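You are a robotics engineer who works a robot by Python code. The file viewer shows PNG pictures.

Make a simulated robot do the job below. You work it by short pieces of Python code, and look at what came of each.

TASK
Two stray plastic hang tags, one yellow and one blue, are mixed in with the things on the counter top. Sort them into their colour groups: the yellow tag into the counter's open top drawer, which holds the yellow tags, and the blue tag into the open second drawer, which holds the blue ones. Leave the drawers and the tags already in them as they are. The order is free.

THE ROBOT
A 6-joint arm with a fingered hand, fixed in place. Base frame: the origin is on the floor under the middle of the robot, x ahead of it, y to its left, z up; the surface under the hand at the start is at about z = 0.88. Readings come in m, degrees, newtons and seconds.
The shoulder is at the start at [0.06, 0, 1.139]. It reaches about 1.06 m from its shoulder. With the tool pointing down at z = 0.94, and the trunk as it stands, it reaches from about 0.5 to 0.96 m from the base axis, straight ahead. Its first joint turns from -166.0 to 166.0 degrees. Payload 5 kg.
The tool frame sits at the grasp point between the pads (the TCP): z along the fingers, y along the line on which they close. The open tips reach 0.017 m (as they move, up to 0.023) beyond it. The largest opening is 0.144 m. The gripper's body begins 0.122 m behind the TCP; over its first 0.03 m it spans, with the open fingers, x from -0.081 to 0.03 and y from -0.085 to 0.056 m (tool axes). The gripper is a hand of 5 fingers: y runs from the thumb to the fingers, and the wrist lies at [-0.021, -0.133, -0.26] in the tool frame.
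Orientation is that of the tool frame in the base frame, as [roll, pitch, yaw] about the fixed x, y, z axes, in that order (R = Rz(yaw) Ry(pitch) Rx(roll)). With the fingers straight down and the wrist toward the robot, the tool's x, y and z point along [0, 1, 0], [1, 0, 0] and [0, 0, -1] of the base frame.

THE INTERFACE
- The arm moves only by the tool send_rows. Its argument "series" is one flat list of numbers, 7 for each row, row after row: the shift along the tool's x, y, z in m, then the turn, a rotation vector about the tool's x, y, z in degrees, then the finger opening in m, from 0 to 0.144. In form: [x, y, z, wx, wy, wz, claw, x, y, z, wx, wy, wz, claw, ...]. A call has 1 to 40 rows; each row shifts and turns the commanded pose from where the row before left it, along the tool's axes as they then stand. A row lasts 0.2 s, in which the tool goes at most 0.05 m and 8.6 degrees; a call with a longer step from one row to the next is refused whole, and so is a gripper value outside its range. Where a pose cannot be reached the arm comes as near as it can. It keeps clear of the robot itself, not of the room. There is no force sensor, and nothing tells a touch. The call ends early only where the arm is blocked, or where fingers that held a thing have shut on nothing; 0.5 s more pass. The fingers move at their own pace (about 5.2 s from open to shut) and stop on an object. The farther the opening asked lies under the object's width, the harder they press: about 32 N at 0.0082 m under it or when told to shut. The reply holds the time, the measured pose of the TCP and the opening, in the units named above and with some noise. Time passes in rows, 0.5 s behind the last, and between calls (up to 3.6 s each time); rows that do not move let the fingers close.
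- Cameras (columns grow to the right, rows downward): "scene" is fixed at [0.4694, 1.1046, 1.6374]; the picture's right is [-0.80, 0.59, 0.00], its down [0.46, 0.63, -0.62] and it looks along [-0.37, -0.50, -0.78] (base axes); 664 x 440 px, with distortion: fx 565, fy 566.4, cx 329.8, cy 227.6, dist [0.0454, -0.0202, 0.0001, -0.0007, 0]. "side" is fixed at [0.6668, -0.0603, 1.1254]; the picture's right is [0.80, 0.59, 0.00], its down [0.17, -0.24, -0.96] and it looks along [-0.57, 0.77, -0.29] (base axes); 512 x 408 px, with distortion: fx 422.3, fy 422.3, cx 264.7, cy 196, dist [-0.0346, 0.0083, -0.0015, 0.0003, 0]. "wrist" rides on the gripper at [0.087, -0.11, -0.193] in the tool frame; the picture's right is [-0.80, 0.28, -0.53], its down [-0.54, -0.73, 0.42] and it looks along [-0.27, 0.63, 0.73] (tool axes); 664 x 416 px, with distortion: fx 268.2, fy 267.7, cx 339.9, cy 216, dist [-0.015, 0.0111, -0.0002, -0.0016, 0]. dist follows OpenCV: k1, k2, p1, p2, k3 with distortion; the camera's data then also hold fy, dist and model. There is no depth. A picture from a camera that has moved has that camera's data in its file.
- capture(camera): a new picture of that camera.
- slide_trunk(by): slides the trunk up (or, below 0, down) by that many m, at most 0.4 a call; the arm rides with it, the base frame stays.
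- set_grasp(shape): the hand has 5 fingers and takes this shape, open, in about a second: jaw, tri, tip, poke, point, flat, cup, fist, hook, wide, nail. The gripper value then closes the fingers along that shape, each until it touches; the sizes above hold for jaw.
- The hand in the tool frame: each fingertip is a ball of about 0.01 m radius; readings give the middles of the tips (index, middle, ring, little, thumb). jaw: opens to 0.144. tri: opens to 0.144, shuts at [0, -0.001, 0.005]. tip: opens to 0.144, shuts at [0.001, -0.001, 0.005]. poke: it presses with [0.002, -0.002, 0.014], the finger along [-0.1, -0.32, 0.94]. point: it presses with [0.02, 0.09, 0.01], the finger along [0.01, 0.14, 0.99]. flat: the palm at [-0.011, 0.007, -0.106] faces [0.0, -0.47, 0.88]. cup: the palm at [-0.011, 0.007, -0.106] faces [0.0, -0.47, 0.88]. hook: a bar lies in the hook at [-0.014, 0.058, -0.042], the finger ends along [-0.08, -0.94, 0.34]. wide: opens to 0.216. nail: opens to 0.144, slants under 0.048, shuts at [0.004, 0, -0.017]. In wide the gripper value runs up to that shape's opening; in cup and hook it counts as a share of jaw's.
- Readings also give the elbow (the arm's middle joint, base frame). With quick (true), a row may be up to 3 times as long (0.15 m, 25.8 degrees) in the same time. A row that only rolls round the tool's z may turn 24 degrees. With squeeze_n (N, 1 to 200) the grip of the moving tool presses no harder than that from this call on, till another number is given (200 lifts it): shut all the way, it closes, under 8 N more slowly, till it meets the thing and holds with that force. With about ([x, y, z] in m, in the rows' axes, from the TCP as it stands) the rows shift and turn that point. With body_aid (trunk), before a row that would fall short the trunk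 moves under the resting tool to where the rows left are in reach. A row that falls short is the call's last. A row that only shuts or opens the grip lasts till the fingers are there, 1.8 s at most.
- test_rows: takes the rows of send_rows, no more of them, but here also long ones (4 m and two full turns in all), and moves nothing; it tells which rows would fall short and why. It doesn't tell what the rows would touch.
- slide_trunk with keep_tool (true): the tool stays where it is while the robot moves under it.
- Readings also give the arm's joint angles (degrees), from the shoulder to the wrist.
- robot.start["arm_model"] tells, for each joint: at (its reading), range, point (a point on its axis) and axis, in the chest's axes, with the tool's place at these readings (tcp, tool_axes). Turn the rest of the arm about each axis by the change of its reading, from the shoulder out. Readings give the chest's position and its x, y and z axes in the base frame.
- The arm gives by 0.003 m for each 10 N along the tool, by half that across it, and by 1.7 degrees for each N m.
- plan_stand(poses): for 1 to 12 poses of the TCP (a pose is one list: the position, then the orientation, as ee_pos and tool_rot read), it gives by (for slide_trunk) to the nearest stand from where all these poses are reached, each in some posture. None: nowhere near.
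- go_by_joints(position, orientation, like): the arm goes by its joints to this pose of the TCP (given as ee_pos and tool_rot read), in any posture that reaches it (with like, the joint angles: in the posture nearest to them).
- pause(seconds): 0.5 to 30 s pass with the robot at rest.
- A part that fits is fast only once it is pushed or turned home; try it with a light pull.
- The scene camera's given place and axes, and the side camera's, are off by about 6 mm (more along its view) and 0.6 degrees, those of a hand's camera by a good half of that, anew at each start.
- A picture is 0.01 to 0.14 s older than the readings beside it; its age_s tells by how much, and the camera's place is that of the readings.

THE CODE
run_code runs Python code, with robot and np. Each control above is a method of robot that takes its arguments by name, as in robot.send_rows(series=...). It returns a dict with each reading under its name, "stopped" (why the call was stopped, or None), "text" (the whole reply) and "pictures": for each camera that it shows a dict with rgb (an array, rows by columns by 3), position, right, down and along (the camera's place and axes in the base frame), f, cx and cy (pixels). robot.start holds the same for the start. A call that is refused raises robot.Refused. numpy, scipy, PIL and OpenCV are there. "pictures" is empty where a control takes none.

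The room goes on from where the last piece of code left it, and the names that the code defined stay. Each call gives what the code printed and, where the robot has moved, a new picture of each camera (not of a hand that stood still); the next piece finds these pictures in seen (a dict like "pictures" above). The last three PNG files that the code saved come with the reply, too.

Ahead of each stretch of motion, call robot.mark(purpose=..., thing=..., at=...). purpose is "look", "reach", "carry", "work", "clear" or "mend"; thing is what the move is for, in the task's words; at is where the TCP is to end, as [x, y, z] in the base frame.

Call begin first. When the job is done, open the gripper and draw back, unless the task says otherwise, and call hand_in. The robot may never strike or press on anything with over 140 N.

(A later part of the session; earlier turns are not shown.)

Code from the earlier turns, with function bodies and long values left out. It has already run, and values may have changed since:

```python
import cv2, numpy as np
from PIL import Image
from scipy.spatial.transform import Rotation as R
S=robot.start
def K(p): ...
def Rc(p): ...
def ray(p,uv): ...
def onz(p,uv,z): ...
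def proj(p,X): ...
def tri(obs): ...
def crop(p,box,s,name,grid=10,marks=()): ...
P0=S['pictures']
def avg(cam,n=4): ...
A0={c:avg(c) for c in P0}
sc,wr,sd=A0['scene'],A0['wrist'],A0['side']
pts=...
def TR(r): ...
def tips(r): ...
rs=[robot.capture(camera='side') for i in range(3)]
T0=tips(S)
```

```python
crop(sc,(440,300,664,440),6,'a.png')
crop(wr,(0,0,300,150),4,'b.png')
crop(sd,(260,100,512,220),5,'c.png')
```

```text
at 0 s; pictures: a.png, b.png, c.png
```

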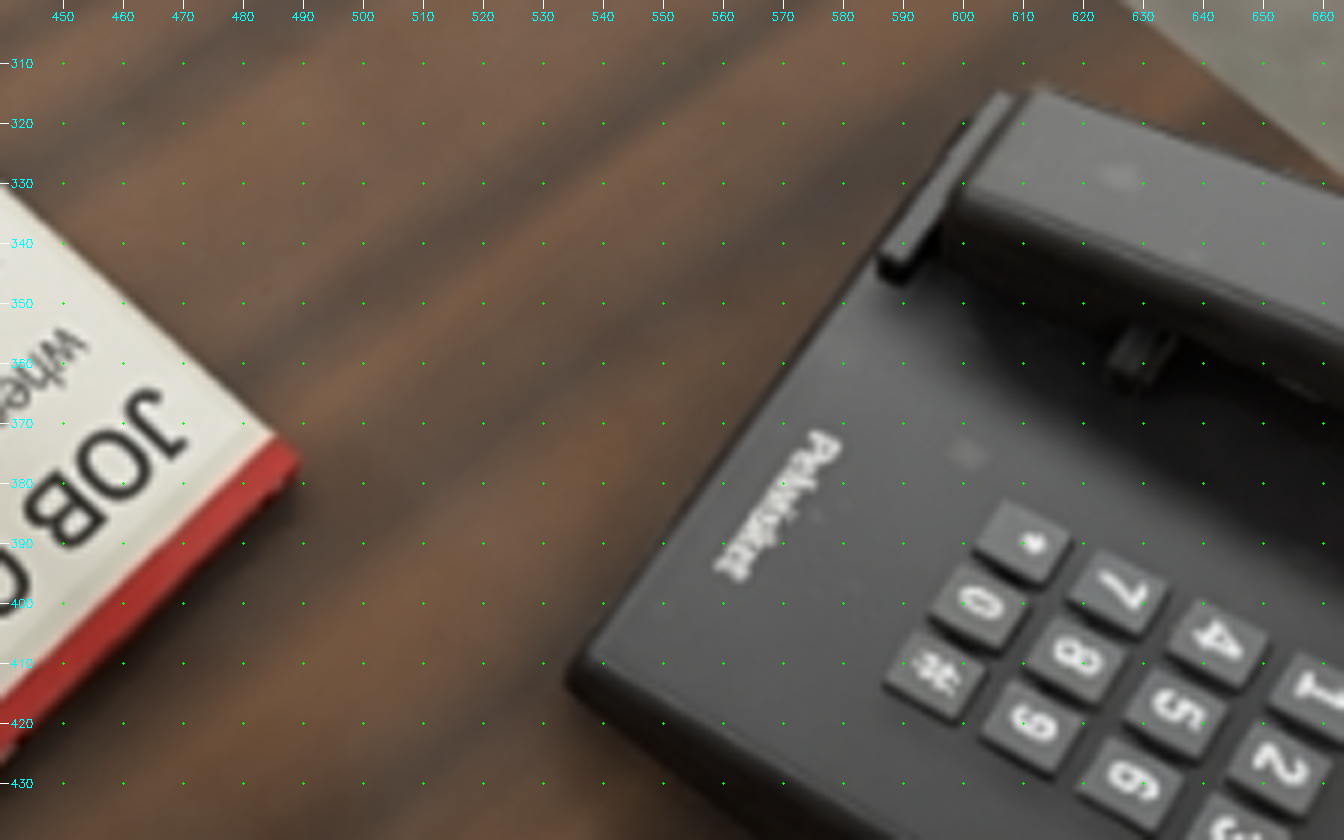

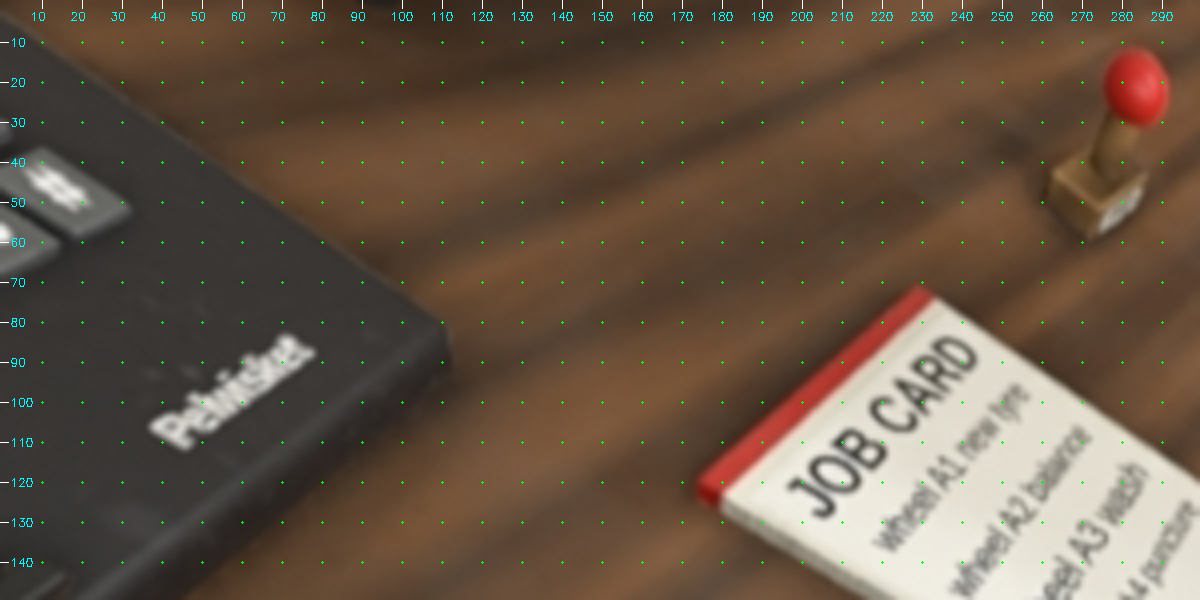

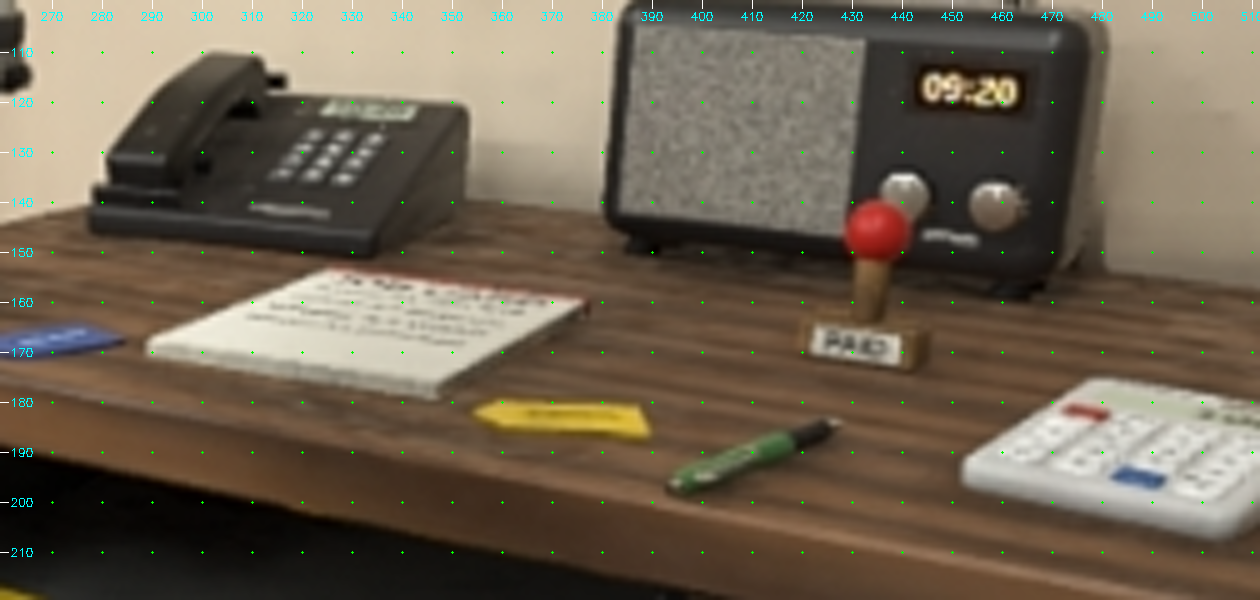

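```python
from scipy.optimize import least_squares
pts.update({
'padb-':dict(scene=(489.8,376),wrist=(173.5,120.7),side=(325.5,152.5)),
'padb+':dict(wrist=(229.8,70.6),side=(377.7,159.3)),
'hash':dict(scene=(595.5,412),wrist=(13.7,46.5),side=(328.3,135)),
'ball':dict(wrist=(283.6,21.2),side=(435,145.6)),
'd1+':dict(scene=(169,288.5),side=(347,249.5)),
'd1-':dict(scene=(375,169.8),side=(166.5,199.7)),
'd2+':dict(scene=(138.2,253.5),side=(282,366)),
'd2-':dict(scene=(319.8,155.8),side=(97.5,274.5)),
'cc':dict(scene=(475,179),side=(187.5,161.5)),
})
ctrl=[('scene',T0[0],(419.3,201.3),1.2),('scene',T0[4],(495,149),1.0),('side',T0[4],(208.4,109.3),.7),('side',T0[0],(261.3,114.3),1),('side',T0[1],(255.5,116),1),
('wrist',T0[0],(350.7,204.5),1),('wrist',T0[1],(368.5,217),1),('wrist',T0[2],(387.5,225),1)]
def adj(p,d):
    q=dict(p); M=Rc(p); M2=M@R.from_rotvec(d[3:]).as_matrix()
    q['position']=np.array(p['position'])+M@d[:3]; q['right'],q['down'],q['along']=M2.T; return q
def BA(views,pts,ctrl,flat=(),verbose=True):
    # views: name->(camname,pic)
    cams=['scene','side','wrist']; names=list(pts)
    X0=np.array([tri([(views[c][1],np.array(uv)) for c,uv in pts[k].items()])[0] for k in names])
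    def un(x): return {c:x[6*i:6*i+6] for i,c in enumerate(cams)},x[18:].reshape(-1,3)
    def f(x):
        D,X=un(x); V={v:adj(p,D[c]) for v,(c,p) in views.items()}; r=[]
        for v in V:
            idx=[i for i,k in enumerate(names) if v in pts[k]]
            if idx: r+=list(((proj(V[v],X[idx])-np.array([pts[names[i]][v] for i in idx]))/.5).ravel())
        for c,P,uv,s in ctrl: r+=list((proj(V[c],P)[0]-uv)/s)
        for c in cams:
            s=.6 if c=='wrist' else 1
            r+=list(D[c][:3]/(np.array([.004,.004,.006])*s))+list(D[c][3:]/(np.radians(.4)*s))
        for g in flat:
            z=np.array([X[names.index(k),2] for k in g]); r+=list((z-z.mean())/.0003)
        return np.array(r)
    s=least_squares(f,np.r_[np.zeros(18),X0.ravel()],loss='soft_l1',f_scale=2,x_scale=.001)
    D,X=un(s.x); C=np.sqrt(np.diag(np.linalg.inv(s.jac.T@s.jac)))[18:].reshape(-1,3)
    V={v:adj(p,D[c]) for v,(c,p) in views.items()}
    if verbose:
        print('cost',s.cost)
        for c in cams: print(c,D[c][:3],np.degrees(D[c][3:]))
        for i,k in enumerate(names): print(k,X[i],C[i],[tuple(np.round(proj(V[c],X[i])[0]-uv,1).tolist()) for c,uv in pts[k].items()])
        for c,P,uv,s_ in ctrl: print(c,proj(V[c],P)[0]-uv)
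    return D,dict(zip(names,X)),V
views={c:(c,A0[c]) for c in A0}
tagk=['ytip','ysn','ysf','ybn','ybf','btip','bs+','bs-','bb+','bb-']
flat=[tagk,['pad-','pad+'],['padb-','padb+'],['d1+','d1-'],['d2+','d2-']]
D,X,V=BA(views,pts,ctrl,flat)
```

```text
cost 14.729583445025554
scene [-0.0028  0.0028 -0.0049] [-0.4809 -0.0343  0.7855]
side [-0.0009 -0.0001  0.006 ] [-0.1313 -0.1103 -0.2574]
wrist [0.0005 0.0003 0.002 ] [ 0.0537 -0.0142 -0.233 ]
ytip [0.2932 0.7634 0.8833] [0.0017 0.0013 0.0012] [(-0.5, -0.2), (-0.5, -0.6), (-0.7, -0.1)]
ysn [0.3146 0.7523 0.8833] [0.0018 0.0013 0.0012] [(0.0, 0.0), (0.1, -0.0)]
ysf [0.295  0.788  0.8833] [0.0017 0.0013 0.0012] [(0.1, -0.1), (0.2, -0.3)]
ybn [0.3669 0.7809 0.8833] [0.0019 0.0014 0.0012] [(-0.3, 0.3), (-0.1, 0.2), (-0.4, -0.5)]
ybf [0.348  0.8162 0.8834] [0.0019 0.0014 0.0012] [(-0.1, 0.2), (0.0, 0.0), (-0.4, 0.2)]
btip [0.0554 0.7238 0.8833] [0.001  0.001  0.0012] [(0.1, 0.0), (0.1, -0.0)]
bs+ [0.0796 0.7297 0.8833] [0.0011 0.001  0.0012] [(-0.0, 0.0), (-0.0, 0.0)]
bs- [0.0417 0.7432 0.8833] [0.001  0.001  0.0012] [(0.0, -0.2), (-0.1, -0.1)]
bb+ [0.0998 0.7858 0.8834] [0.0011 0.001  0.0012] [(-0.1, 0.3), (0.0, 0.2), (-0.2, -0.0)]
bb- [0.0624 0.7992 0.8834] [0.0011 0.0009 0.0012] [(-0.1, 0.2), (-0.1, 0.2)]
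pad- [0.1225 0.7698 0.8892] [0.0011 0.001  0.0012] [(0.1, 0.1), (0.1, 0.0), (-0.0, 0.1)]
pad+ [0.2697 0.7795 0.8892] [0.0016 0.0012 0.0012] [(-0.1, 0.0), (-0.1, 0.2), (0.1, -0.4)]
padb- [0.1075 0.9787 0.889 ] [0.0013 0.0014 0.0015] [(0.3, -0.4), (0.1, -0.3), (0.2, 0.5)]
padb+ [0.2568 0.9885 0.8891] [0.002  0.0017 0.0015] [(-0.1, 0.3), (0.3, 0.1)]
hash [0.0518 1.0971 0.9195] [0.0015 0.0018 0.0016] [(0.1, -0.1), (-0.0, 0.1), (0.6, -0.1)]
ball [0.3985 0.9784 0.9428] [0.0024 0.0019 0.0015] [(0.0, -0.1), (-0.1, 0.1)]
d1+ [0.3918 0.5396 0.8324] [0.0021 0.0022 0.0015] [(0.2, -0.3), (0.3, 0.1)]
d1- [-0.0551  0.5397  0.8324] [0.0015 0.0017 0.0015] [(-0.0, 0.1), (-0.1, -0.0)]
d2+ [0.3916 0.3521 0.7225] [0.0023 0.0028 0.0021] [(0.2, -0.2), (0.1, 0.1)]
d2- [-0.0559  0.3516  0.7225] [0.002  0.0024 0.0021] [(-0.0, -0.1), (0.1, -0.0)]
cc [-0.1537  0.7007  0.8787] [0.0017 0.0013 0.0017] [(-0.0, 0.1), (-0.1, -0.1)]
scene [0.8141 0.3165]
scene [-0.3839 -0.0288]
side [0.4406 0.0616]
side [-0.1977  0.2396]
side [-0.1573  0.1929]
wrist [0.3824 0.2807]
wrist [-0.3918 -0.0851]
wrist [ 0.3784 -0.2397]
at 0 s; pictures: none, as the robot has not moved
```

```python
for a,b in [((341,260.3),(333,289.3)),((316.3,277.3),(340.5,263.5)),((303.7,284.8),(344.5,253)),((276.7,302.3),(351.7,232.5)),((260.7,309.7),(356.5,224))]:
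    print(tri([(V['scene'],np.array(a)),(V['wrist'],np.array(b))]))
print('handle',tri([(V['scene'],np.array((241,242))),(V['side'],np.array((259,256)))]),tri([(V['scene'],np.array((300.5,208.5))),(V['side'],np.array((205.5,238)))]))
print('bell',tri([(V['scene'],np.array((481,221.5))),(V['side'],np.array((240.5,138))),(V['wrist'],np.array((247.5,284)))]))
print('pen',onz(V['scene'],(204,349),.885),onz(V['scene'],(238.5,437),.885))
def ortho(p,z,xr,yr,res=.0005):
    xs=np.arange(xr[0],xr[1],res); ys=np.arange(yr[1],yr[0],-res)
    G=np.stack(list(np.meshgrid(xs,ys))+[np.full((len(ys),len(xs)),z)],-1).reshape(-1,3)
    Y=(G-p['position'])@Rc(p); x=Y[:,0]/Y[:,2]; y=Y[:,1]/Y[:,2]; k1,k2,p1,p2,k3=p['dist']; r2=x*x+y*y; f=1+k1*r2+k2*r2*r2
    u=(x*f+2*p1*x*y+p2*(r2+2*x*x))*p['f']+p['cx']; v=(y*f+p1*(r2+2*y*y)+2*p2*x*y)*p['fy']+p['cy']
    u[Y[:,2]<0]=-99
    im=cv2.remap(p['rgb'],u.reshape(len(ys),-1).astype(np.float32),v.reshape(len(ys),-1).astype(np.float32),cv2.INTER_CUBIC)
    g=.05 if res>.0003 else .01
    for x in np.arange(np.ceil(xr[0]/g)*g,xr[1],g):
        X_=int(round((x-xr[0])/res)); cv2.putText(im,'%.2f'%x,(X_-14,12),0,.4,(0,255,255),1)
        for y in np.arange(np.ceil(yr[0]/g)*g,yr[1],g):
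            cv2.drawMarker(im,(X_,int(round((yr[1]-y)/res))),(0,255,0),cv2.MARKER_CROSS,5,1)
    for y in np.arange(np.ceil(yr[0]/g)*g,yr[1],g): cv2.putText(im,'%.2f'%y,(2,int((yr[1]-y)/res)+4),0,.4,(0,255,255),1)
    return im
def gam(im,g=.6): return (255*(im/255.)**g).astype(np.uint8)
```

```text
(array([0.0894, 0.6182, 0.7388]), [array([-0.1, -0.1]), array([-0.1, -0. ])])
(array([0.1503, 0.6209, 0.7388]), [array([-0., -0.]), array([-0., -0.])])
(array([0.1789, 0.62  , 0.7388]), [array([-0., -0.]), array([-0., -0.])])
(array([0.2397, 0.6196, 0.7378]), [array([-0.2, -0.2]), array([-0.2, -0.1])])
(array([0.2712, 0.6143, 0.7369]), [array([-0.1, -0.2]), array([-0.2, -0. ])])
handle (array([0.2359, 0.5016, 0.7913]), [array([-0.2,  0.5]), array([-0.5, -0.3])]) (array([0.1005, 0.5026, 0.7916]), [array([-0.1,  0.3]), array([-0.2, -0.2])])
bell (array([-0.0489,  0.7988,  0.9375]), [array([-0.4, -1.7]), array([0.7, 0.5]), array([-1.5,  0.2])])
pen [0.4046 0.7003 0.885 ] [0.4296 0.8377 0.885 ]
at 0 s; pictures: none, as the robot has not moved
```

```python
Image.fromarray(gam(ortho(V['side'],.628,(-.1,.45),(.3,.75)))).save('a.png')
Image.fromarray(np.vstack([gam(ortho(V[c],.738,(-.1,.45),(.52,.85),.0007)) for c in ['side','wrist','scene']])).save('b.png')
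Image.fromarray(ortho(V['scene'],.8833,(-.17,.5),(.62,1.0))).save('c.png')
```

```text
at 0 s; pictures: a.png, b.png, c.png
```

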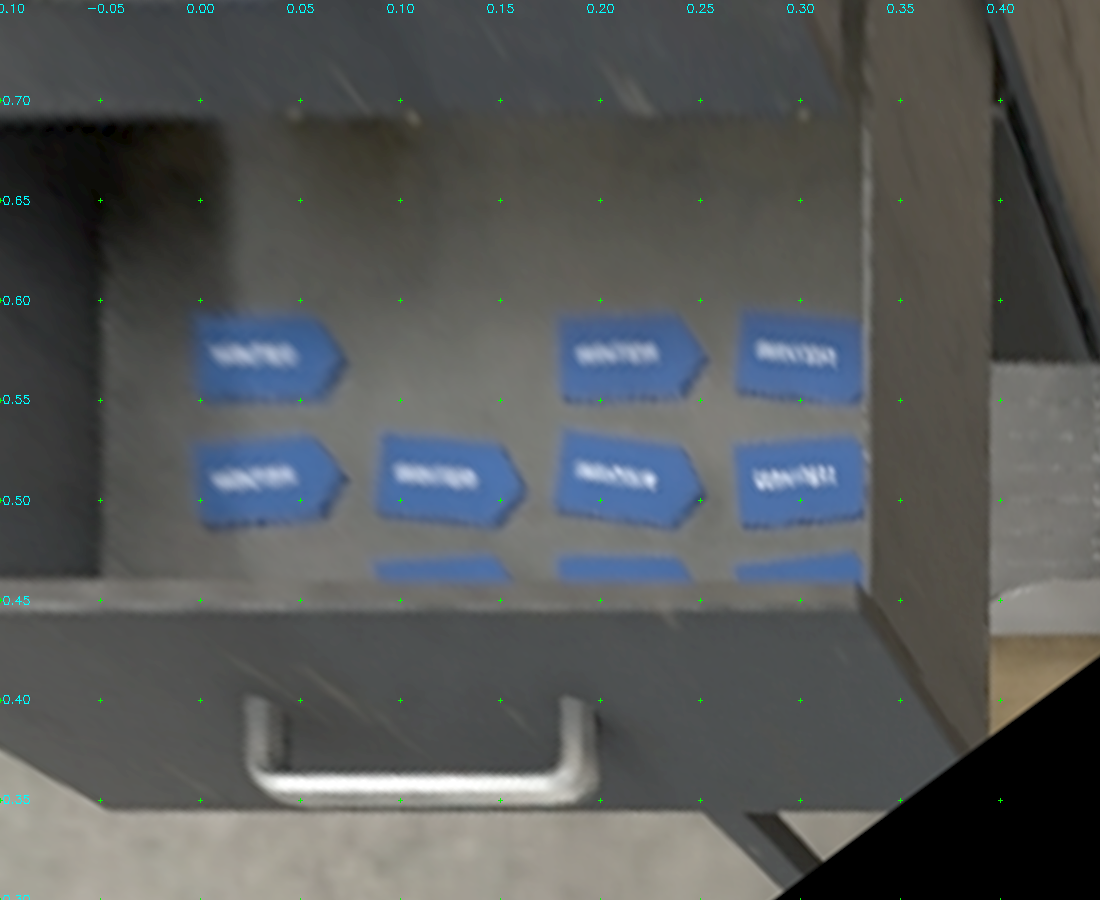

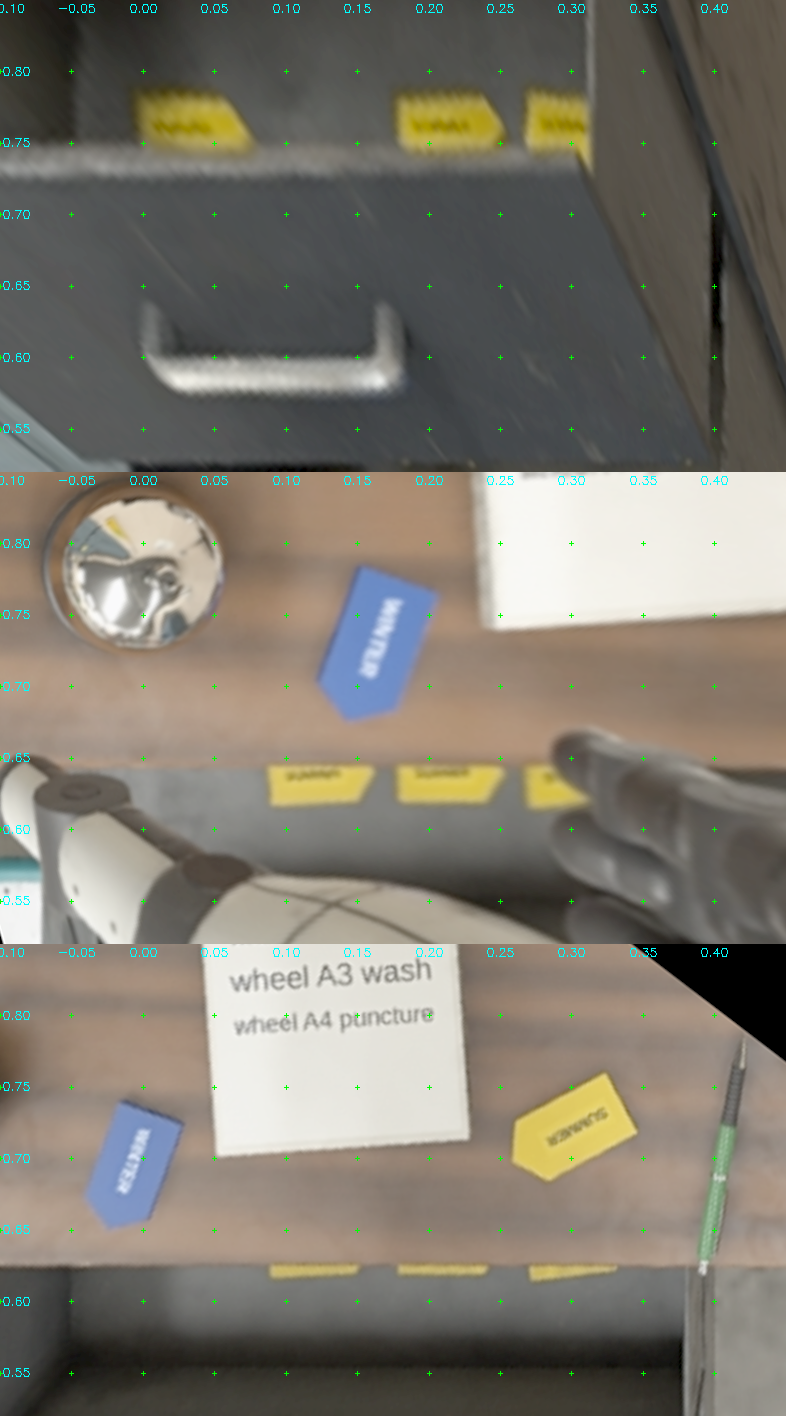

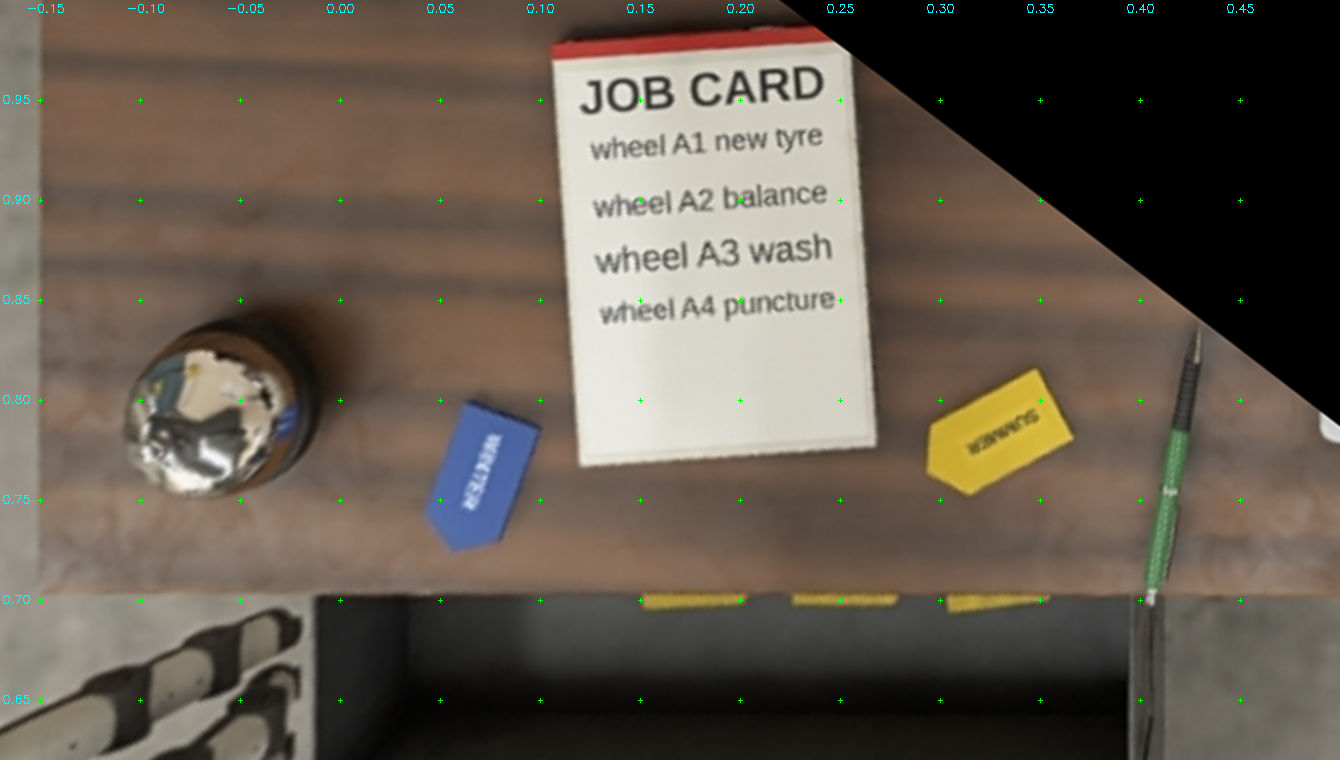

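```python
AM=S['arm_model']; JI=[0,1,3,4,5,6]
def fk(q,chest=S['chest position'],axes=S['chest axes'],allp=False):
    Rm=np.eye(3);t=np.zeros(3);P=[]
    for i in JI:
        a=np.array(AM['axis'][i]);a=a/np.linalg.norm(a);p=np.array(AM['point'][i])
        P.append(Rm@p+t)
        Q=R.from_rotvec(a*np.radians(q[i]-AM['at'][i])).as_matrix()
        t=t+Rm@(p-Q@p);Rm=Rm@Q
    C=np.array(axes).T;c=np.array(chest)
    pos=C@(Rm@np.array(AM['tcp'])+t)+c; rot=C@Rm@np.array(AM['tool_axes']).T
    return (pos,rot,np.array(P)@C.T+c) if allp else (pos,rot)
lo=np.array([AM['range'][i][0] for i in JI]);hi=np.array([AM['range'][i][1] for i in JI])
def ik(pos,rot,q0,dz=0):
    ch=np.array(S['chest position'])+[0,0,dz]
    def full(x): q=np.zeros(7);q[JI]=x;return q
    def f(x):
        p,r=fk(full(x),ch); return np.r_[(p-pos),.2*R.from_matrix(rot.T@r).as_rotvec()]
    s=least_squares(f,np.clip(np.array(q0)[JI],lo+.01,hi-.01),bounds=(lo,hi),xtol=1e-10,ftol=1e-12,gtol=1e-12)
    return full(s.x),np.linalg.norm(s.fun)
def down(ydir):
    a=np.radians(ydir);y=np.array([np.cos(a),np.sin(a),0]);z=np.array([0,0,-1.]);return np.array([np.cross(y,z),y,z]).T
def eul(M): return R.from_matrix(M).as_euler('xyz',degrees=True)
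from scipy.spatial.transform import Slerp
def trace(wps,q,dz=0,n=8):
    for (p0,r0),(p1,r1) in zip(wps[:-1],wps[1:]):
        sl=Slerp([0,1],R.from_matrix([r0,r1]));em=0;dm=0
        for t in np.linspace(0,1,n+1)[1:]:
            q2,e=ik(np.array(p0)*(1-t)+np.array(p1)*t,sl(t).as_matrix(),q,dz);em=max(em,e);dm=max(dm,np.abs(q2-q).max());q=q2
        print(np.round(p1,3),np.round(q,1),'err %.4f dq %.1f'%(em,dm))
    return q
q0=np.array(S['joint angles']); print(fk(q0,allp=True))
st=(np.array(S['ee_pos']),TR(S))
for yd in [0,90]:
  for dz in [0,-.15]:
    print('place dir',yd,'dz',dz)
    trace([st,([.07,.761,.89],down(-20)),([.07,.761,.95],down(-20)),([.04,.45,.92],down(yd)),([.04,.45,.635],down(yd)),([.04,.45,.92],down(yd)),([.328,.783,.95],down(118)),([.328,.783,.89],down(118)),([.04,.64,.93],down(yd)),([.04,.64,.745],down(yd))],q0,dz)
```

```text
(array([-0.0284,  0.7442,  1.0165]), array([[ 0.0001,  1.    , -0.0013],
       [ 1.    , -0.    ,  0.0031],
       [ 0.0031, -0.0013, -1.    ]]), array([[ 0.0604,  0.0003,  0.9652],
       [ 0.0604,  0.0004,  1.1369],
       [-0.0427,  0.3362,  1.1936],
       [-0.0798,  0.457 ,  1.2467],
       [-0.1613,  0.7221,  1.2768],
       [-0.1193,  0.7223,  1.2208]]))
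place dir 0 dz 0
[0.07  0.761 0.89 ] [-99.   82.6   0.   11.7 -76.  123.8  73.6] err 0.0158 dq 4.3
[0.07  0.761 0.95 ] [-99.1  78.1   0.   11.7 -79.9 129.2  67.9] err 0.0178 dq 0.7
[0.04 0.45 0.92] [-109.8   18.9    0.   119.1  -60.2   74.   114.3] err 0.0000 dq 23.4
[0.04  0.45  0.635] [-109.8   59.     0.   107.8  -69.3   50.1  148.5] err 0.0000 dq 5.4
[0.04 0.45 0.92] [-109.8   18.9    0.   119.1  -60.2   74.   114.3] err 0.0000 dq 5.4
[0.328 0.783 0.95 ] [-62.7  71.4   0.   24.4  11.4  76.8 -86.1] err 0.0000 dq 61.7
[0.328 0.783 0.89 ] [-62.7  73.7   0.   28.4  15.5  70.3 -87.9] err 0.0000 dq 1.0
[0.04 0.64 0.93] [-104.    42.4    0.    79.2  -62.9   86.6   94.9] err 0.0000 dq 49.6
[0.04  0.64  0.745] [-104.    60.5    0.    76.1  -61.8   72.1  110.6] err 0.0000 dq 2.7
place dir 0 dz -0.15
[0.07  0.761 0.89 ] [-99.2  71.5   0.   11.7 -85.6 135.7  60. ] err 0.0257 dq 11.2
[0.07  0.761 0.95 ] [-99.4  67.2   0.   11.7 -88.9 138.9  55.4] err 0.0343 dq 0.6
[0.04 0.45 0.92] [-109.8    5.5    0.   112.   -63.7   94.7   93.3] err 0.0094 dq 30.4
[0.04  0.45  0.635] [-109.8   36.5    0.   117.8  -62.9   59.4  132.3] err 0.0000 dq 5.2
[0.04 0.45 0.92] [-109.8    5.5    0.   112.   -63.7   94.7   93.3] err 0.0000 dq 5.2
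[0.328 0.783 0.95 ] [-62.7  67.3   0.   11.8   3.5  90.9 -82.5] err 0.0135 dq 43.9
[0.328 0.783 0.89 ] [-62.7  71.6   0.   11.8   4.8  88.7 -83.7] err 0.0123 dq 0.5
[0.04 0.64 0.93] [-104.    34.1    0.    70.8  -68.6  104.3   77.2] err 0.0000 dq 41.0
[0.04  0.64  0.745] [-104.    45.2    0.    79.8  -62.3   83.2   98.4] err 0.0000 dq 3.1
place dir 90 dz 0
[0.07  0.761 0.89 ] [-99.   82.6   0.   11.7 -76.  123.8  73.6] err 0.0158 dq 4.3
[0.07  0.761 0.95 ] [-99.1  78.1   0.   11.7 -79.9 129.2  67.9] err 0.0178 dq 0.7
[0.04 0.45 0.92] [-89.9   0.9   0.  143.3  -4.5  -1.3   5.1] err 0.0000 dq 85.8
[0.04  0.45  0.635] [-89.9  55.1   0.  129.8  12.6 -48.8  12.8] err 0.0000 dq 7.6
[0.04 0.45 0.92] [-89.9   0.9   0.  143.3  -4.5  -1.3   5.1] err 0.0000 dq 7.6
[0.328 0.783 0.95 ] [ -62.7   71.3    0.    24.5 -125.3  -76.7  137.1] err 0.0000 dq 95.6
[0.328 0.783 0.89 ] [ -62.7   73.7    0.    28.5 -125.7  -70.3  130.9] err 0.0000 dq 1.0
[0.04 0.64 0.93] [ -89.    24.3    0.   109.4 -164.   -10.7  168.8] err 0.0054 dq 23.8
[0.04  0.64  0.745] [ -91.2   46.5    0.   105.5 -164.     9.8  160.1] err 0.0077 dq 3.1
place dir 90 dz -0.15
[0.07  0.761 0.89 ] [-99.2  71.5   0.   11.7 -85.6 135.7  60. ] err 0.0257 dq 11.2
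[0.07  0.761 0.95 ] [-99.4  67.2   0.   11.7 -88.9 138.9  55.4] err 0.0343 dq 0.6
[0.04 0.45 0.92] [-89.9 -16.8   0.  134.6  -7.2  29.2  -7.8] err 0.0000 dq 34.8
[0.04  0.45  0.635] [-89.9  26.    0.  141.6   7.  -28.5   7.3] err 0.0000 dq 28.4
[0.04 0.45 0.92] [-89.9 -16.8   0.  134.6  -7.2  29.2  -7.8] err 0.0000 dq 28.4
[0.328 0.783 0.95 ] [-62.7  67.3   0.   11.8   3.5  90.9 -82.5] err 0.0135 dq 34.9
[0.328 0.783 0.89 ] [-62.7  71.6   0.   11.8   4.8  88.7 -83.7] err 0.0123 dq 0.5
[0.04 0.64 0.93] [-89.9  12.7   0.  101.5  -8.4  33.3  -8.7] err 0.0000 dq 31.1
[0.04  0.64  0.745] [-89.9  27.9   0.  109.5  -1.    6.4  -2.3] err 0.0000 dq 3.5
at 0 s; pictures: none, as the robot has not moved
```

```python
def tagpose(a,b,c,d,t):
    # shoulders a,b ; base corners c,d (a-c, b-d long sides); tip t
    ax=(a+b-c-d)[:2];ax/=np.linalg.norm(ax)
    poly=np.array([t,a,c,d,b])[:,:2]; M=cv2.moments(poly.astype(np.float32)*1000)
    return np.array([M['m10'],M['m01']])/M['m00']/1000,np.degrees(np.arctan2(ax[1],ax[0])),np.linalg.norm(c-d),np.linalg.norm(t-(c+d)/2)
Yc=tagpose(*[X[k] for k in ['ysn','ysf','ybn','ybf','ytip']]);Bc=tagpose(*[X[k] for k in ['bs+','bs-','bb+','bb-','btip']]);print(Yc,Bc)
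cmd=[np.array(S['ee_pos']),TR(S)]
def mkrows(poses,claws,start=None):
    p,r=start or cmd; out=[]
    if np.isscalar(claws): claws=[claws]*len(poses)
    for (p1,r1),c in zip(poses,claws):
        out+=list(r.T@(np.array(p1)-p))+list(np.degrees(R.from_matrix(r.T@r1).as_rotvec()))+[c]; p,r=np.array(p1),r1
    return [float(v) for v in out]
def ease(n,k=2):
    v=np.array([min(1,(i+1)/(k+1),(n-i)/(k+1)) for i in range(n)]);return np.cumsum(v)/v.sum()
def line(p1,r1,n,start=None,k=2):
    p0,r0=start or cmd; sl=Slerp([0,1],R.from_matrix([r0,r1]))
    return [(np.array(p0)*(1-t)+np.array(p1)*t,sl(min(t,1)).as_matrix()) for t in ease(n,k)]
LOG=[]
def go(poses,claws,**kw):
    global cmd,last
    r=robot.send_rows(series=mkrows(poses,claws),**kw); last=r; LOG.append(r)
    cmd=[np.array(poses[-1][0]),poses[-1][1]]
    print(r['text']); print('stopped',r['stopped'],'| meas-cmd',np.array(r['ee_pos'])-cmd[0],np.degrees(R.from_matrix(cmd[1].T@TR(r)).as_rotvec()))
    return r
def qpath(poses,q,dz=0):
    for p,r in poses:
        q,e=ik(np.array(p),r,q,dz);print(np.round(p,3),np.round(q,1),round(e,4))
    return q
ydir=Yc[1]+270
P=line([*Yc[0],.935],down(ydir),18)
q=qpath(P,q0)
print(robot.test_rows(series=mkrows(P,.05))['text'])
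for yd in [90,120,150,180]:
    print(yd)
    trace([P[-1],([.04,.61,.93],down(yd)),([.04,.61,.735],down(yd)),([.04,.61,.93],down(yd)),([.07,.761,.93],down(160)),([.07,.761,.88],down(160)),([.04,.42,.9],down(yd)),([.04,.42,.625],down(yd))],q)
```

```text
(array([0.328 , 0.7827]), np.float64(-151.65835886937833), np.float64(0.040025985971664776), np.float64(0.07324269230714947)) (array([0.0696, 0.7611]), np.float64(-110.06604077429824), np.float64(0.039722865478985875), np.float64(0.07330527430319057))
[-0.023  0.746  1.014] [-106.6   78.5    0.     2.   -87.8  135.2   45.2] 0.0011
[-0.008  0.748  1.011] [-105.5   78.7    0.     2.   -85.8  131.9   42.3] 0.0095
[0.015 0.75  1.006] [-103.6   78.9    0.     2.   -82.3  126.9   37.6] 0.0215
[0.037 0.753 1.001] [-101.4   79.     0.     2.   -78.2  121.9   32.6] 0.0327
[0.059 0.755 0.996] [-99.   79.    0.    2.  -73.5 116.9  27.1] 0.0429
[0.082 0.757 0.991] [-96.3  79.    0.    2.  -68.  112.   20.9] 0.0518
[0.104 0.76  0.986] [-93.4  79.    0.    2.  -61.8 107.2  14. ] 0.059
[0.127 0.762 0.98 ] [-90.2  79.    0.    2.  -54.8 102.6   6.1] 0.0642
[0.149 0.764 0.975] [-86.7  79.1   0.    2.  -47.   98.4  -2.6] 0.0671
[0.171 0.766 0.97 ] [-83.1  79.4   0.    2.  -38.9  94.7 -12.1] 0.0675
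[0.194 0.769 0.965] [-79.5  79.8   0.    2.  -30.5  91.6 -22.4] 0.0652
[0.216 0.771 0.96 ] [-76.   80.5   0.    2.  -22.3  89.3 -33.2] 0.0601
[0.238 0.773 0.955] [-72.7  81.2   0.    2.  -14.7  87.7 -44.1] 0.0525
[0.261 0.776 0.95 ] [-69.7  82.1   0.    2.   -8.   86.9 -54.9] 0.0424
[0.283 0.778 0.945] [-67.   82.9   0.    2.   -2.3  86.6 -65.4] 0.0304
[0.306 0.78  0.94 ] [-64.7  83.8   0.    2.    2.3  86.9 -75.4] 0.0167
[0.321 0.782 0.937] [-63.3  84.3   0.    2.    4.7  87.2 -81.9] 0.0067
[0.328 0.783 0.935] [-62.6  84.5   0.    2.    5.7  87.4 -85. ] 0.0016
every row is in reach
fingertips at the last pose, as now bent (base frame): [[0.283, 0.848, 0.931], [0.304, 0.861, 0.93], [0.324, 0.873, 0.936], [0.345, 0.88, 0.962], [0.369, 0.708, 0.933]]
90
[0.04 0.61 0.93] [-89.9  82.1   0.    2.  -40.  119.5 -43.6] err 0.1632 dq 8.0
[0.04  0.61  0.735] [-89.2  98.8   0.    2.  -26.8  95.9 -33.3] err 0.1659 dq 3.4
[0.04 0.61 0.93] [-89.9  82.1   0.    2.  -40.  119.5 -43.6] err 0.1659 dq 3.4
[0.07  0.761 0.93 ] [ -79.1   84.9    0.     2.     1.9  108.  -115.1] err 0.1492 dq 9.7
[0.07  0.761 0.88 ] [ -79.1   88.7    0.     2.     3.9  104.2 -115.5] err 0.0093 dq 0.5
[0.04 0.42 0.9 ] [-90.2  88.6   0.    2.  -62.2 151.  -67. ] err 0.2800 dq 16.2
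[0.04  0.42  0.625] [-86.3 113.9   0.    2.  -24.6 102.4 -43.2] err 0.2795 dq 6.6
120
[0.04 0.61 0.93] [-83.   83.8   0.    2.  -19.1 122.1 -81.6] err 0.1445 dq 5.4
[0.04  0.61  0.735] [-81.1 100.9   0.    2.   -3.1  99.9 -79.8] err 0.1459 dq 3.1
[0.04 0.61 0.93] [-83.   83.8   0.    2.  -19.1 122.1 -81.6] err 0.1459 dq 3.1
[0.07  0.761 0.93 ] [ -79.1   84.9    0.     2.     1.9  108.  -115.1] err 0.1283 dq 4.5
[0.07  0.761 0.88 ] [ -79.1   88.7    0.     2.     3.9  104.2 -115.5] err 0.0093 dq 0.5
[0.04 0.42 0.9 ] [ -81.    91.4    0.     2.   -41.4  156.1 -109.9] err 0.2609 dq 9.0
[0.04  0.42  0.625] [ -73.   118.     0.     2.     0.9  110.8 -101.7] err 0.2592 dq 7.0
150
[0.04 0.61 0.93] [ -80.4   85.7    0.     2.   -13.8  132.6 -117.3] err 0.1101 dq 6.6
[0.04  0.61  0.735] [ -78.9  102.1    0.     2.     1.3  110.6 -115.5] err 0.1106 dq 3.0
[0.04 0.61 0.93] [ -80.4   85.7    0.     2.   -13.8  132.6 -117.3] err 0.1106 dq 3.0
[0.07  0.761 0.93 ] [ -79.1   84.9    0.     2.     1.9  108.  -115.1] err 0.0971 dq 3.1
[0.07  0.761 0.88 ] [ -79.1   88.7    0.     2.     3.9  104.2 -115.5] err 0.0093 dq 0.5
[0.04 0.42 0.9 ] [ -79.1   93.9    0.     2.   -38.2  164.  -143.5] err 0.2290 dq 10.3
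[0.04  0.42  0.625] [ -73.2  118.     0.     2.    -2.8  122.8 -134.1] err 0.2249 dq 8.2
180
[0.04 0.61 0.93] [ -80.9   86.3    0.     2.   -23.1  148.4 -153.7] err 0.0719 dq 9.5
[0.04  0.61  0.735] [ -80.1  101.8    0.     2.    -6.1  122.9 -146.1] err 0.0723 dq 3.3
[0.04 0.61 0.93] [ -80.9   86.3    0.     2.   -23.1  148.4 -153.7] err 0.0723 dq 3.3
[0.07  0.761 0.93 ] [ -79.1   84.9    0.     2.     1.9  108.  -115.1] err 0.0634 dq 6.3
[0.07  0.761 0.88 ] [ -79.1   88.7    0.     2.     3.9  104.2 -115.5] err 0.0093 dq 0.5
[0.04 0.42 0.9 ] [ -75.7   21.2    0.   119.4   24.3   68.7 -152.7] err 0.1426 dq 110.4
[0.04  0.42  0.625] [ -76.    60.6    0.   106.2   47.    48.7 -172. ] err 0.0033 dq 5.4
at 0 s; pictures: scene, wrist, side
```

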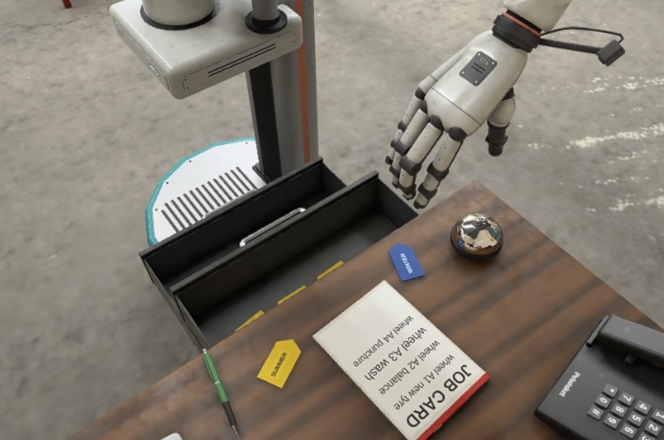

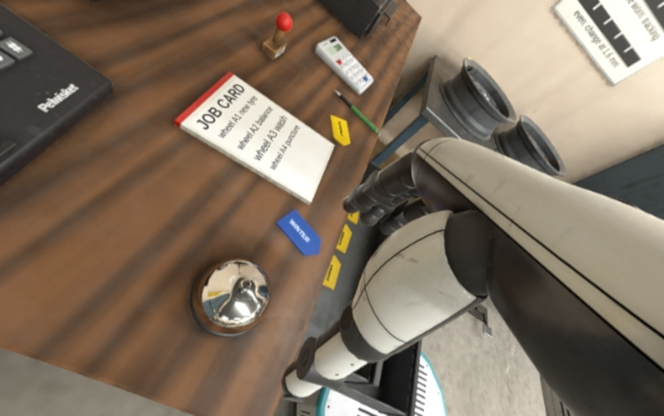

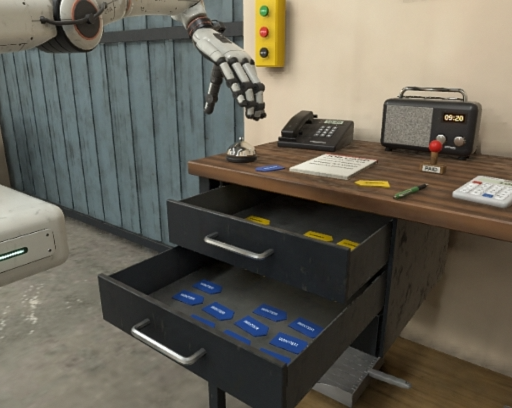

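```python
qs=q0.copy();qs[3]=20;qs[1]=68
q=qpath(P,qs)
for yd in [90,120,150,180]:
    print(yd)
    trace([P[-1],([.04,.61,.93],down(yd)),([.04,.61,.735],down(yd)),([.04,.61,.93],down(yd)),([.07,.761,.93],down(160)),([.07,.761,.88],down(160)),([.04,.42,.9],down(yd)),([.04,.42,.625],down(yd))],q)
```

```text
[-0.023  0.746  1.014] [-106.7   66.4    0.    24.5  -77.4  120.8   60.7] 0.0
[-0.008  0.748  1.011] [-105.6   59.5    0.    37.6  -71.2  108.4   66.1] 0.0
[0.015 0.75  1.006] [-103.7   53.2    0.    49.3  -66.3   95.    68.2] 0.0
[0.037 0.753 1.001] [-101.5   48.8    0.    57.7  -62.9   83.6   67.7] 0.0
[0.059 0.755 0.996] [-99.   45.4   0.   64.3 -59.9  73.1  65.7] 0.0
[0.082 0.757 0.991] [-96.3  42.8   0.   69.3 -56.8  63.4  62.1] 0.0
[0.104 0.76  0.986] [-93.2  41.    0.   73.1 -52.9  54.3  56.9] 0.0
[0.127 0.762 0.98 ] [-90.   39.9   0.   75.7 -47.7  45.9  49.3] 0.0
[0.149 0.764 0.975] [-86.6  39.6   0.   77.  -40.1  38.7  38.5] 0.0
[0.171 0.766 0.97 ] [-83.1  40.    0.   77.1 -29.3  33.2  23.3] 0.0
[0.194 0.769 0.965] [-79.6  41.1   0.   75.9 -15.4  30.5   3.6] 0.0
[0.216 0.771 0.96 ] [-76.2  43.1   0.   73.4  -1.   31.1 -18.3] 0.0
[0.238 0.773 0.955] [-72.9  45.9   0.   69.4  10.1  35.  -38.3] 0.0
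[0.261 0.776 0.95 ] [-69.9  49.6   0.   63.7  16.3  41.6 -54.7] 0.0
[0.283 0.778 0.945] [-67.2  54.4   0.   56.   18.4  50.  -67.8] 0.0
[0.306 0.78  0.94 ] [-64.8  60.8   0.   45.1  17.3  60.5 -78.4] 0.0
[0.321 0.782 0.937] [-63.3  67.1   0.   34.2  14.8  69.3 -84.4] 0.0
[0.328 0.783 0.935] [-62.6  71.9   0.   25.5  12.5  75.4 -86.9] 0.0
90
[0.04 0.61 0.93] [-89.9  20.4   0.  114.9  -1.7   8.8  -2.8] err 0.0000 dq 35.3
[0.04  0.61  0.735] [-89.9  45.4   0.  111.5   3.8 -16.1   4.2] err 0.0000 dq 6.2
[0.04 0.61 0.93] [-89.9  20.4   0.  114.9  -1.7   8.8  -2.8] err 0.0000 dq 6.2
[0.07  0.761 0.93 ] [ -79.1   66.4    0.    36.3   12.1   88.6 -116.6] err 0.0000 dq 44.9
[0.07  0.761 0.88 ] [ -79.1   69.5    0.    37.6   14.6   84.2 -117.8] err 0.0000 dq 0.6
[0.04 0.42 0.9 ] [ -89.3    0.8    0.   147.   164.     4.2 -166.8] err 0.0060 dq 49.9
[0.04  0.42  0.625] [ -82.3   54.3    0.   127.3  147.8   36.4 -172. ] err 0.0446 dq 8.1
120
[0.04 0.61 0.93] [-82.7  24.6   0.  108.5  47.2  30.6 -91.1] err 0.0000 dq 23.7
[0.04  0.61  0.735] [ -82.7   48.1    0.   105.2   94.2   25.2 -139.1] err 0.0000 dq 6.5
[0.04 0.61 0.93] [-82.7  24.6   0.  108.5  47.2  30.6 -91.1] err 0.0000 dq 6.5
[0.07  0.761 0.93 ] [ -79.1   66.4    0.    36.3   12.1   88.6 -116.6] err 0.0000 dq 16.5
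[0.07  0.761 0.88 ] [ -79.1   69.5    0.    37.6   14.6   84.2 -117.8] err 0.0000 dq 0.6
[0.04 0.42 0.9 ] [ -78.4    4.9    0.   142.8   76.4   27.5 -125.1] err 0.0000 dq 24.9
[0.04  0.42  0.625] [ -76.9   55.6    0.   121.7  111.9   36.  -172. ] err 0.0322 dq 15.3
150
[0.04 0.61 0.93] [ -79.4   32.8    0.    95.4   32.9   57.8 -117.9] err 0.0000 dq 19.7
[0.04  0.61  0.735] [ -79.4   54.     0.    92.    51.7   45.8 -135.5] err 0.0000 dq 3.0
[0.04 0.61 0.93] [ -79.4   32.8    0.    95.4   32.9   57.8 -117.9] err 0.0000 dq 3.0
[0.07  0.761 0.93 ] [ -79.1   66.4    0.    36.3   12.1   88.6 -116.6] err 0.0000 dq 12.5
[0.07  0.761 0.88 ] [ -79.1   69.5    0.    37.6   14.6   84.2 -117.8] err 0.0000 dq 0.6
[0.04 0.42 0.9 ] [ -74.1   13.     0.   131.8   46.7   49.5 -137.1] err 0.0000 dq 21.7
[0.04  0.42  0.625] [ -74.8   57.9    0.   115.1   78.6   40.4 -172. ] err 0.0149 dq 6.8
180
[0.04 0.61 0.93] [ -79.9   42.9    0.    78.2   14.3   84.5 -141.6] err 0.0000 dq 15.1
[0.04  0.61  0.735] [ -79.9   62.2    0.    74.5   24.2   69.8 -147.6] err 0.0000 dq 2.9
[0.04 0.61 0.93] [ -79.9   42.9    0.    78.2   14.3   84.5 -141.6] err 0.0000 dq 2.9
[0.07  0.761 0.93 ] [ -79.1   66.4    0.    36.3   12.1   88.6 -116.6] err 0.0000 dq 8.1
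[0.07  0.761 0.88 ] [ -79.1   69.5    0.    37.6   14.6   84.2 -117.8] err 0.0000 dq 0.6
[0.04 0.42 0.9 ] [ -75.7   21.2    0.   119.4   24.3   68.7 -152.7] err 0.0000 dq 18.3
[0.04  0.42  0.625] [ -76.    60.6    0.   106.2   47.    48.7 -172. ] err 0.0033 dq 5.4
at 0 s; pictures: none, as the robot has not moved
```

```python
robot.mark(purpose='reach',thing='yellow tag',at=[.328,.783,.875])
r=robot.set_grasp(shape='nail');print(r['text'])
P=line([*Yc[0],.915],down(ydir),18,k=3)
r=go(P,.05)
```

```text
time_s: 0.9
ee_pos: [-0.0302, 0.7453, 1.0161]
tool_rot: [180.0, 0.1, 89.9]
opening: 0.14
shape: nail
fingertips: [[0.0004, 0.0766, 0.0062], [-0.0136, -0.006, -0.0605], [-0.0373, -0.0095, -0.0762], [-0.052, -0.0133, -0.0815], [0.0005, -0.0827, 0.0025]]
joint angles: [-107.1, 74.2, 0.0, 9.9, -85.3, 132.7, 51.6]
elbow: [-0.041, 0.3338, 1.1964]
trunk travel left (down, up): [-0.548, 0.042]
chest position: [-0.0008, 0.0035, 1.1366]
chest axes: [[1.0, 0.0001, 0.001], [-0.0001, 1.0, -0.0027], [-0.001, 0.0027, 1.0]]
time_s: 5.8
ee_pos: [0.3293, 0.7829, 0.9168]
tool_rot: [179.9, 0.0, -151.5]
opening: 0.0504
shape: nail
fingertips: [[0.0022, 0.035, -0.0141], [-0.013, -0.0049, -0.0665], [-0.0357, -0.0099, -0.0779], [-0.0526, -0.0119, -0.0866], [0.0021, -0.0371, -0.0162]]
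joint angles: [-62.4, 70.9, 0.0, 30.0, 14.9, 71.9, -88.4]
elbow: [0.2203, 0.3085, 1.2162]
joints allow a turn about the tool's z of: [40.0, 0.0]
trunk travel left (down, up): [-0.548, 0.042]
chest position: [0.0014, 0.0022, 1.1386]
chest axes: [[1.0, 0.0, -0.0006], [0.0, 1.0, -0.0027], [0.0006, 0.0027, 1.0]]
stopped None | meas-cmd [0.0013 0.0002 0.0018] [-0.1     0.0001 -0.1584]
at 6 s; pictures: scene, wrist, side
```

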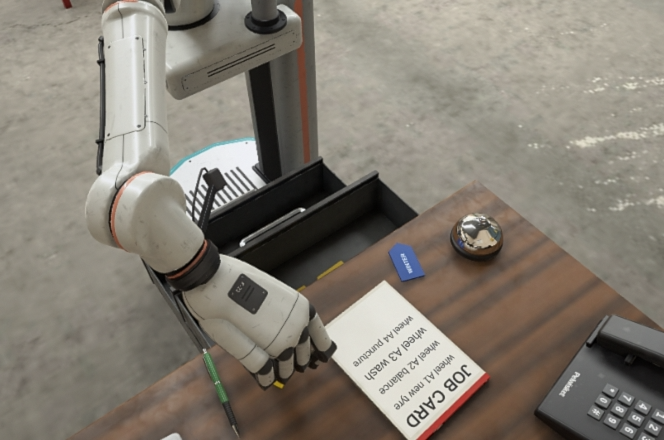

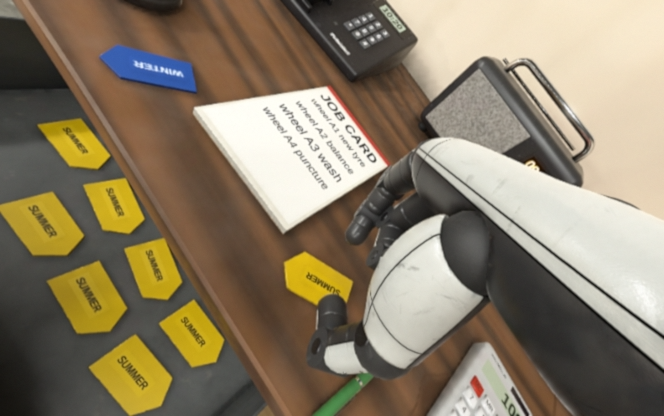

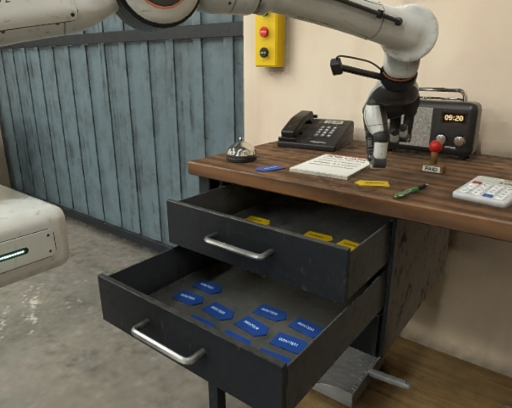

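```python
A1={c:avg(c) for c in P0}; r1=last
T1=tips(r1);print(T1)
W1={c:adj(A1[c],D[c]) for c in A1}
mk=np.vstack([T1]+[X[k] for k in tagk+['pad-','pad+','padb-','padb+']])
crop(W1['wrist'],(260,170,420,390),5,'a.png',marks=proj(W1['wrist'],mk))
crop(W1['side'],(320,40,440,200),7,'b.png',marks=proj(W1['side'],mk))
crop(W1['wrist'],(90,20,400,180),4,'c.png',marks=proj(W1['wrist'],mk))
for k in tagk+['pad-','pad+','padb-','padb+']: print(k,proj(W1['wrist'],X[k]))
```

```text
[[0.3107 0.8126 0.931 ]
 [0.3431 0.7847 0.9833]
 [0.3655 0.7911 0.9947]
 [0.3813 0.7974 1.0034]
 [0.3452 0.7493 0.9329]]
ytip [[281.9015 260.3189]]
ysn [[285.4668 286.7737]]
ysf [[302.6085 249.4922]]
ybn [[339.4303 316.6955]]
ybf [[350.845  279.7075]]
btip [[95.2524 52.5643]]
bs+ [[118.2972  75.0437]]
bs- [[114.4906  41.9242]]
bb+ [[194.7993  90.1735]]
bb- [[188.8067  61.406 ]]
pad- [[191.5363 105.3192]]
pad+ [[283.8938 229.1744]]
padb- [[327.5092  84.5227]]
padb+ [[388.3896 164.3175]]
at 6 s; pictures: a.png, b.png, c.png
```

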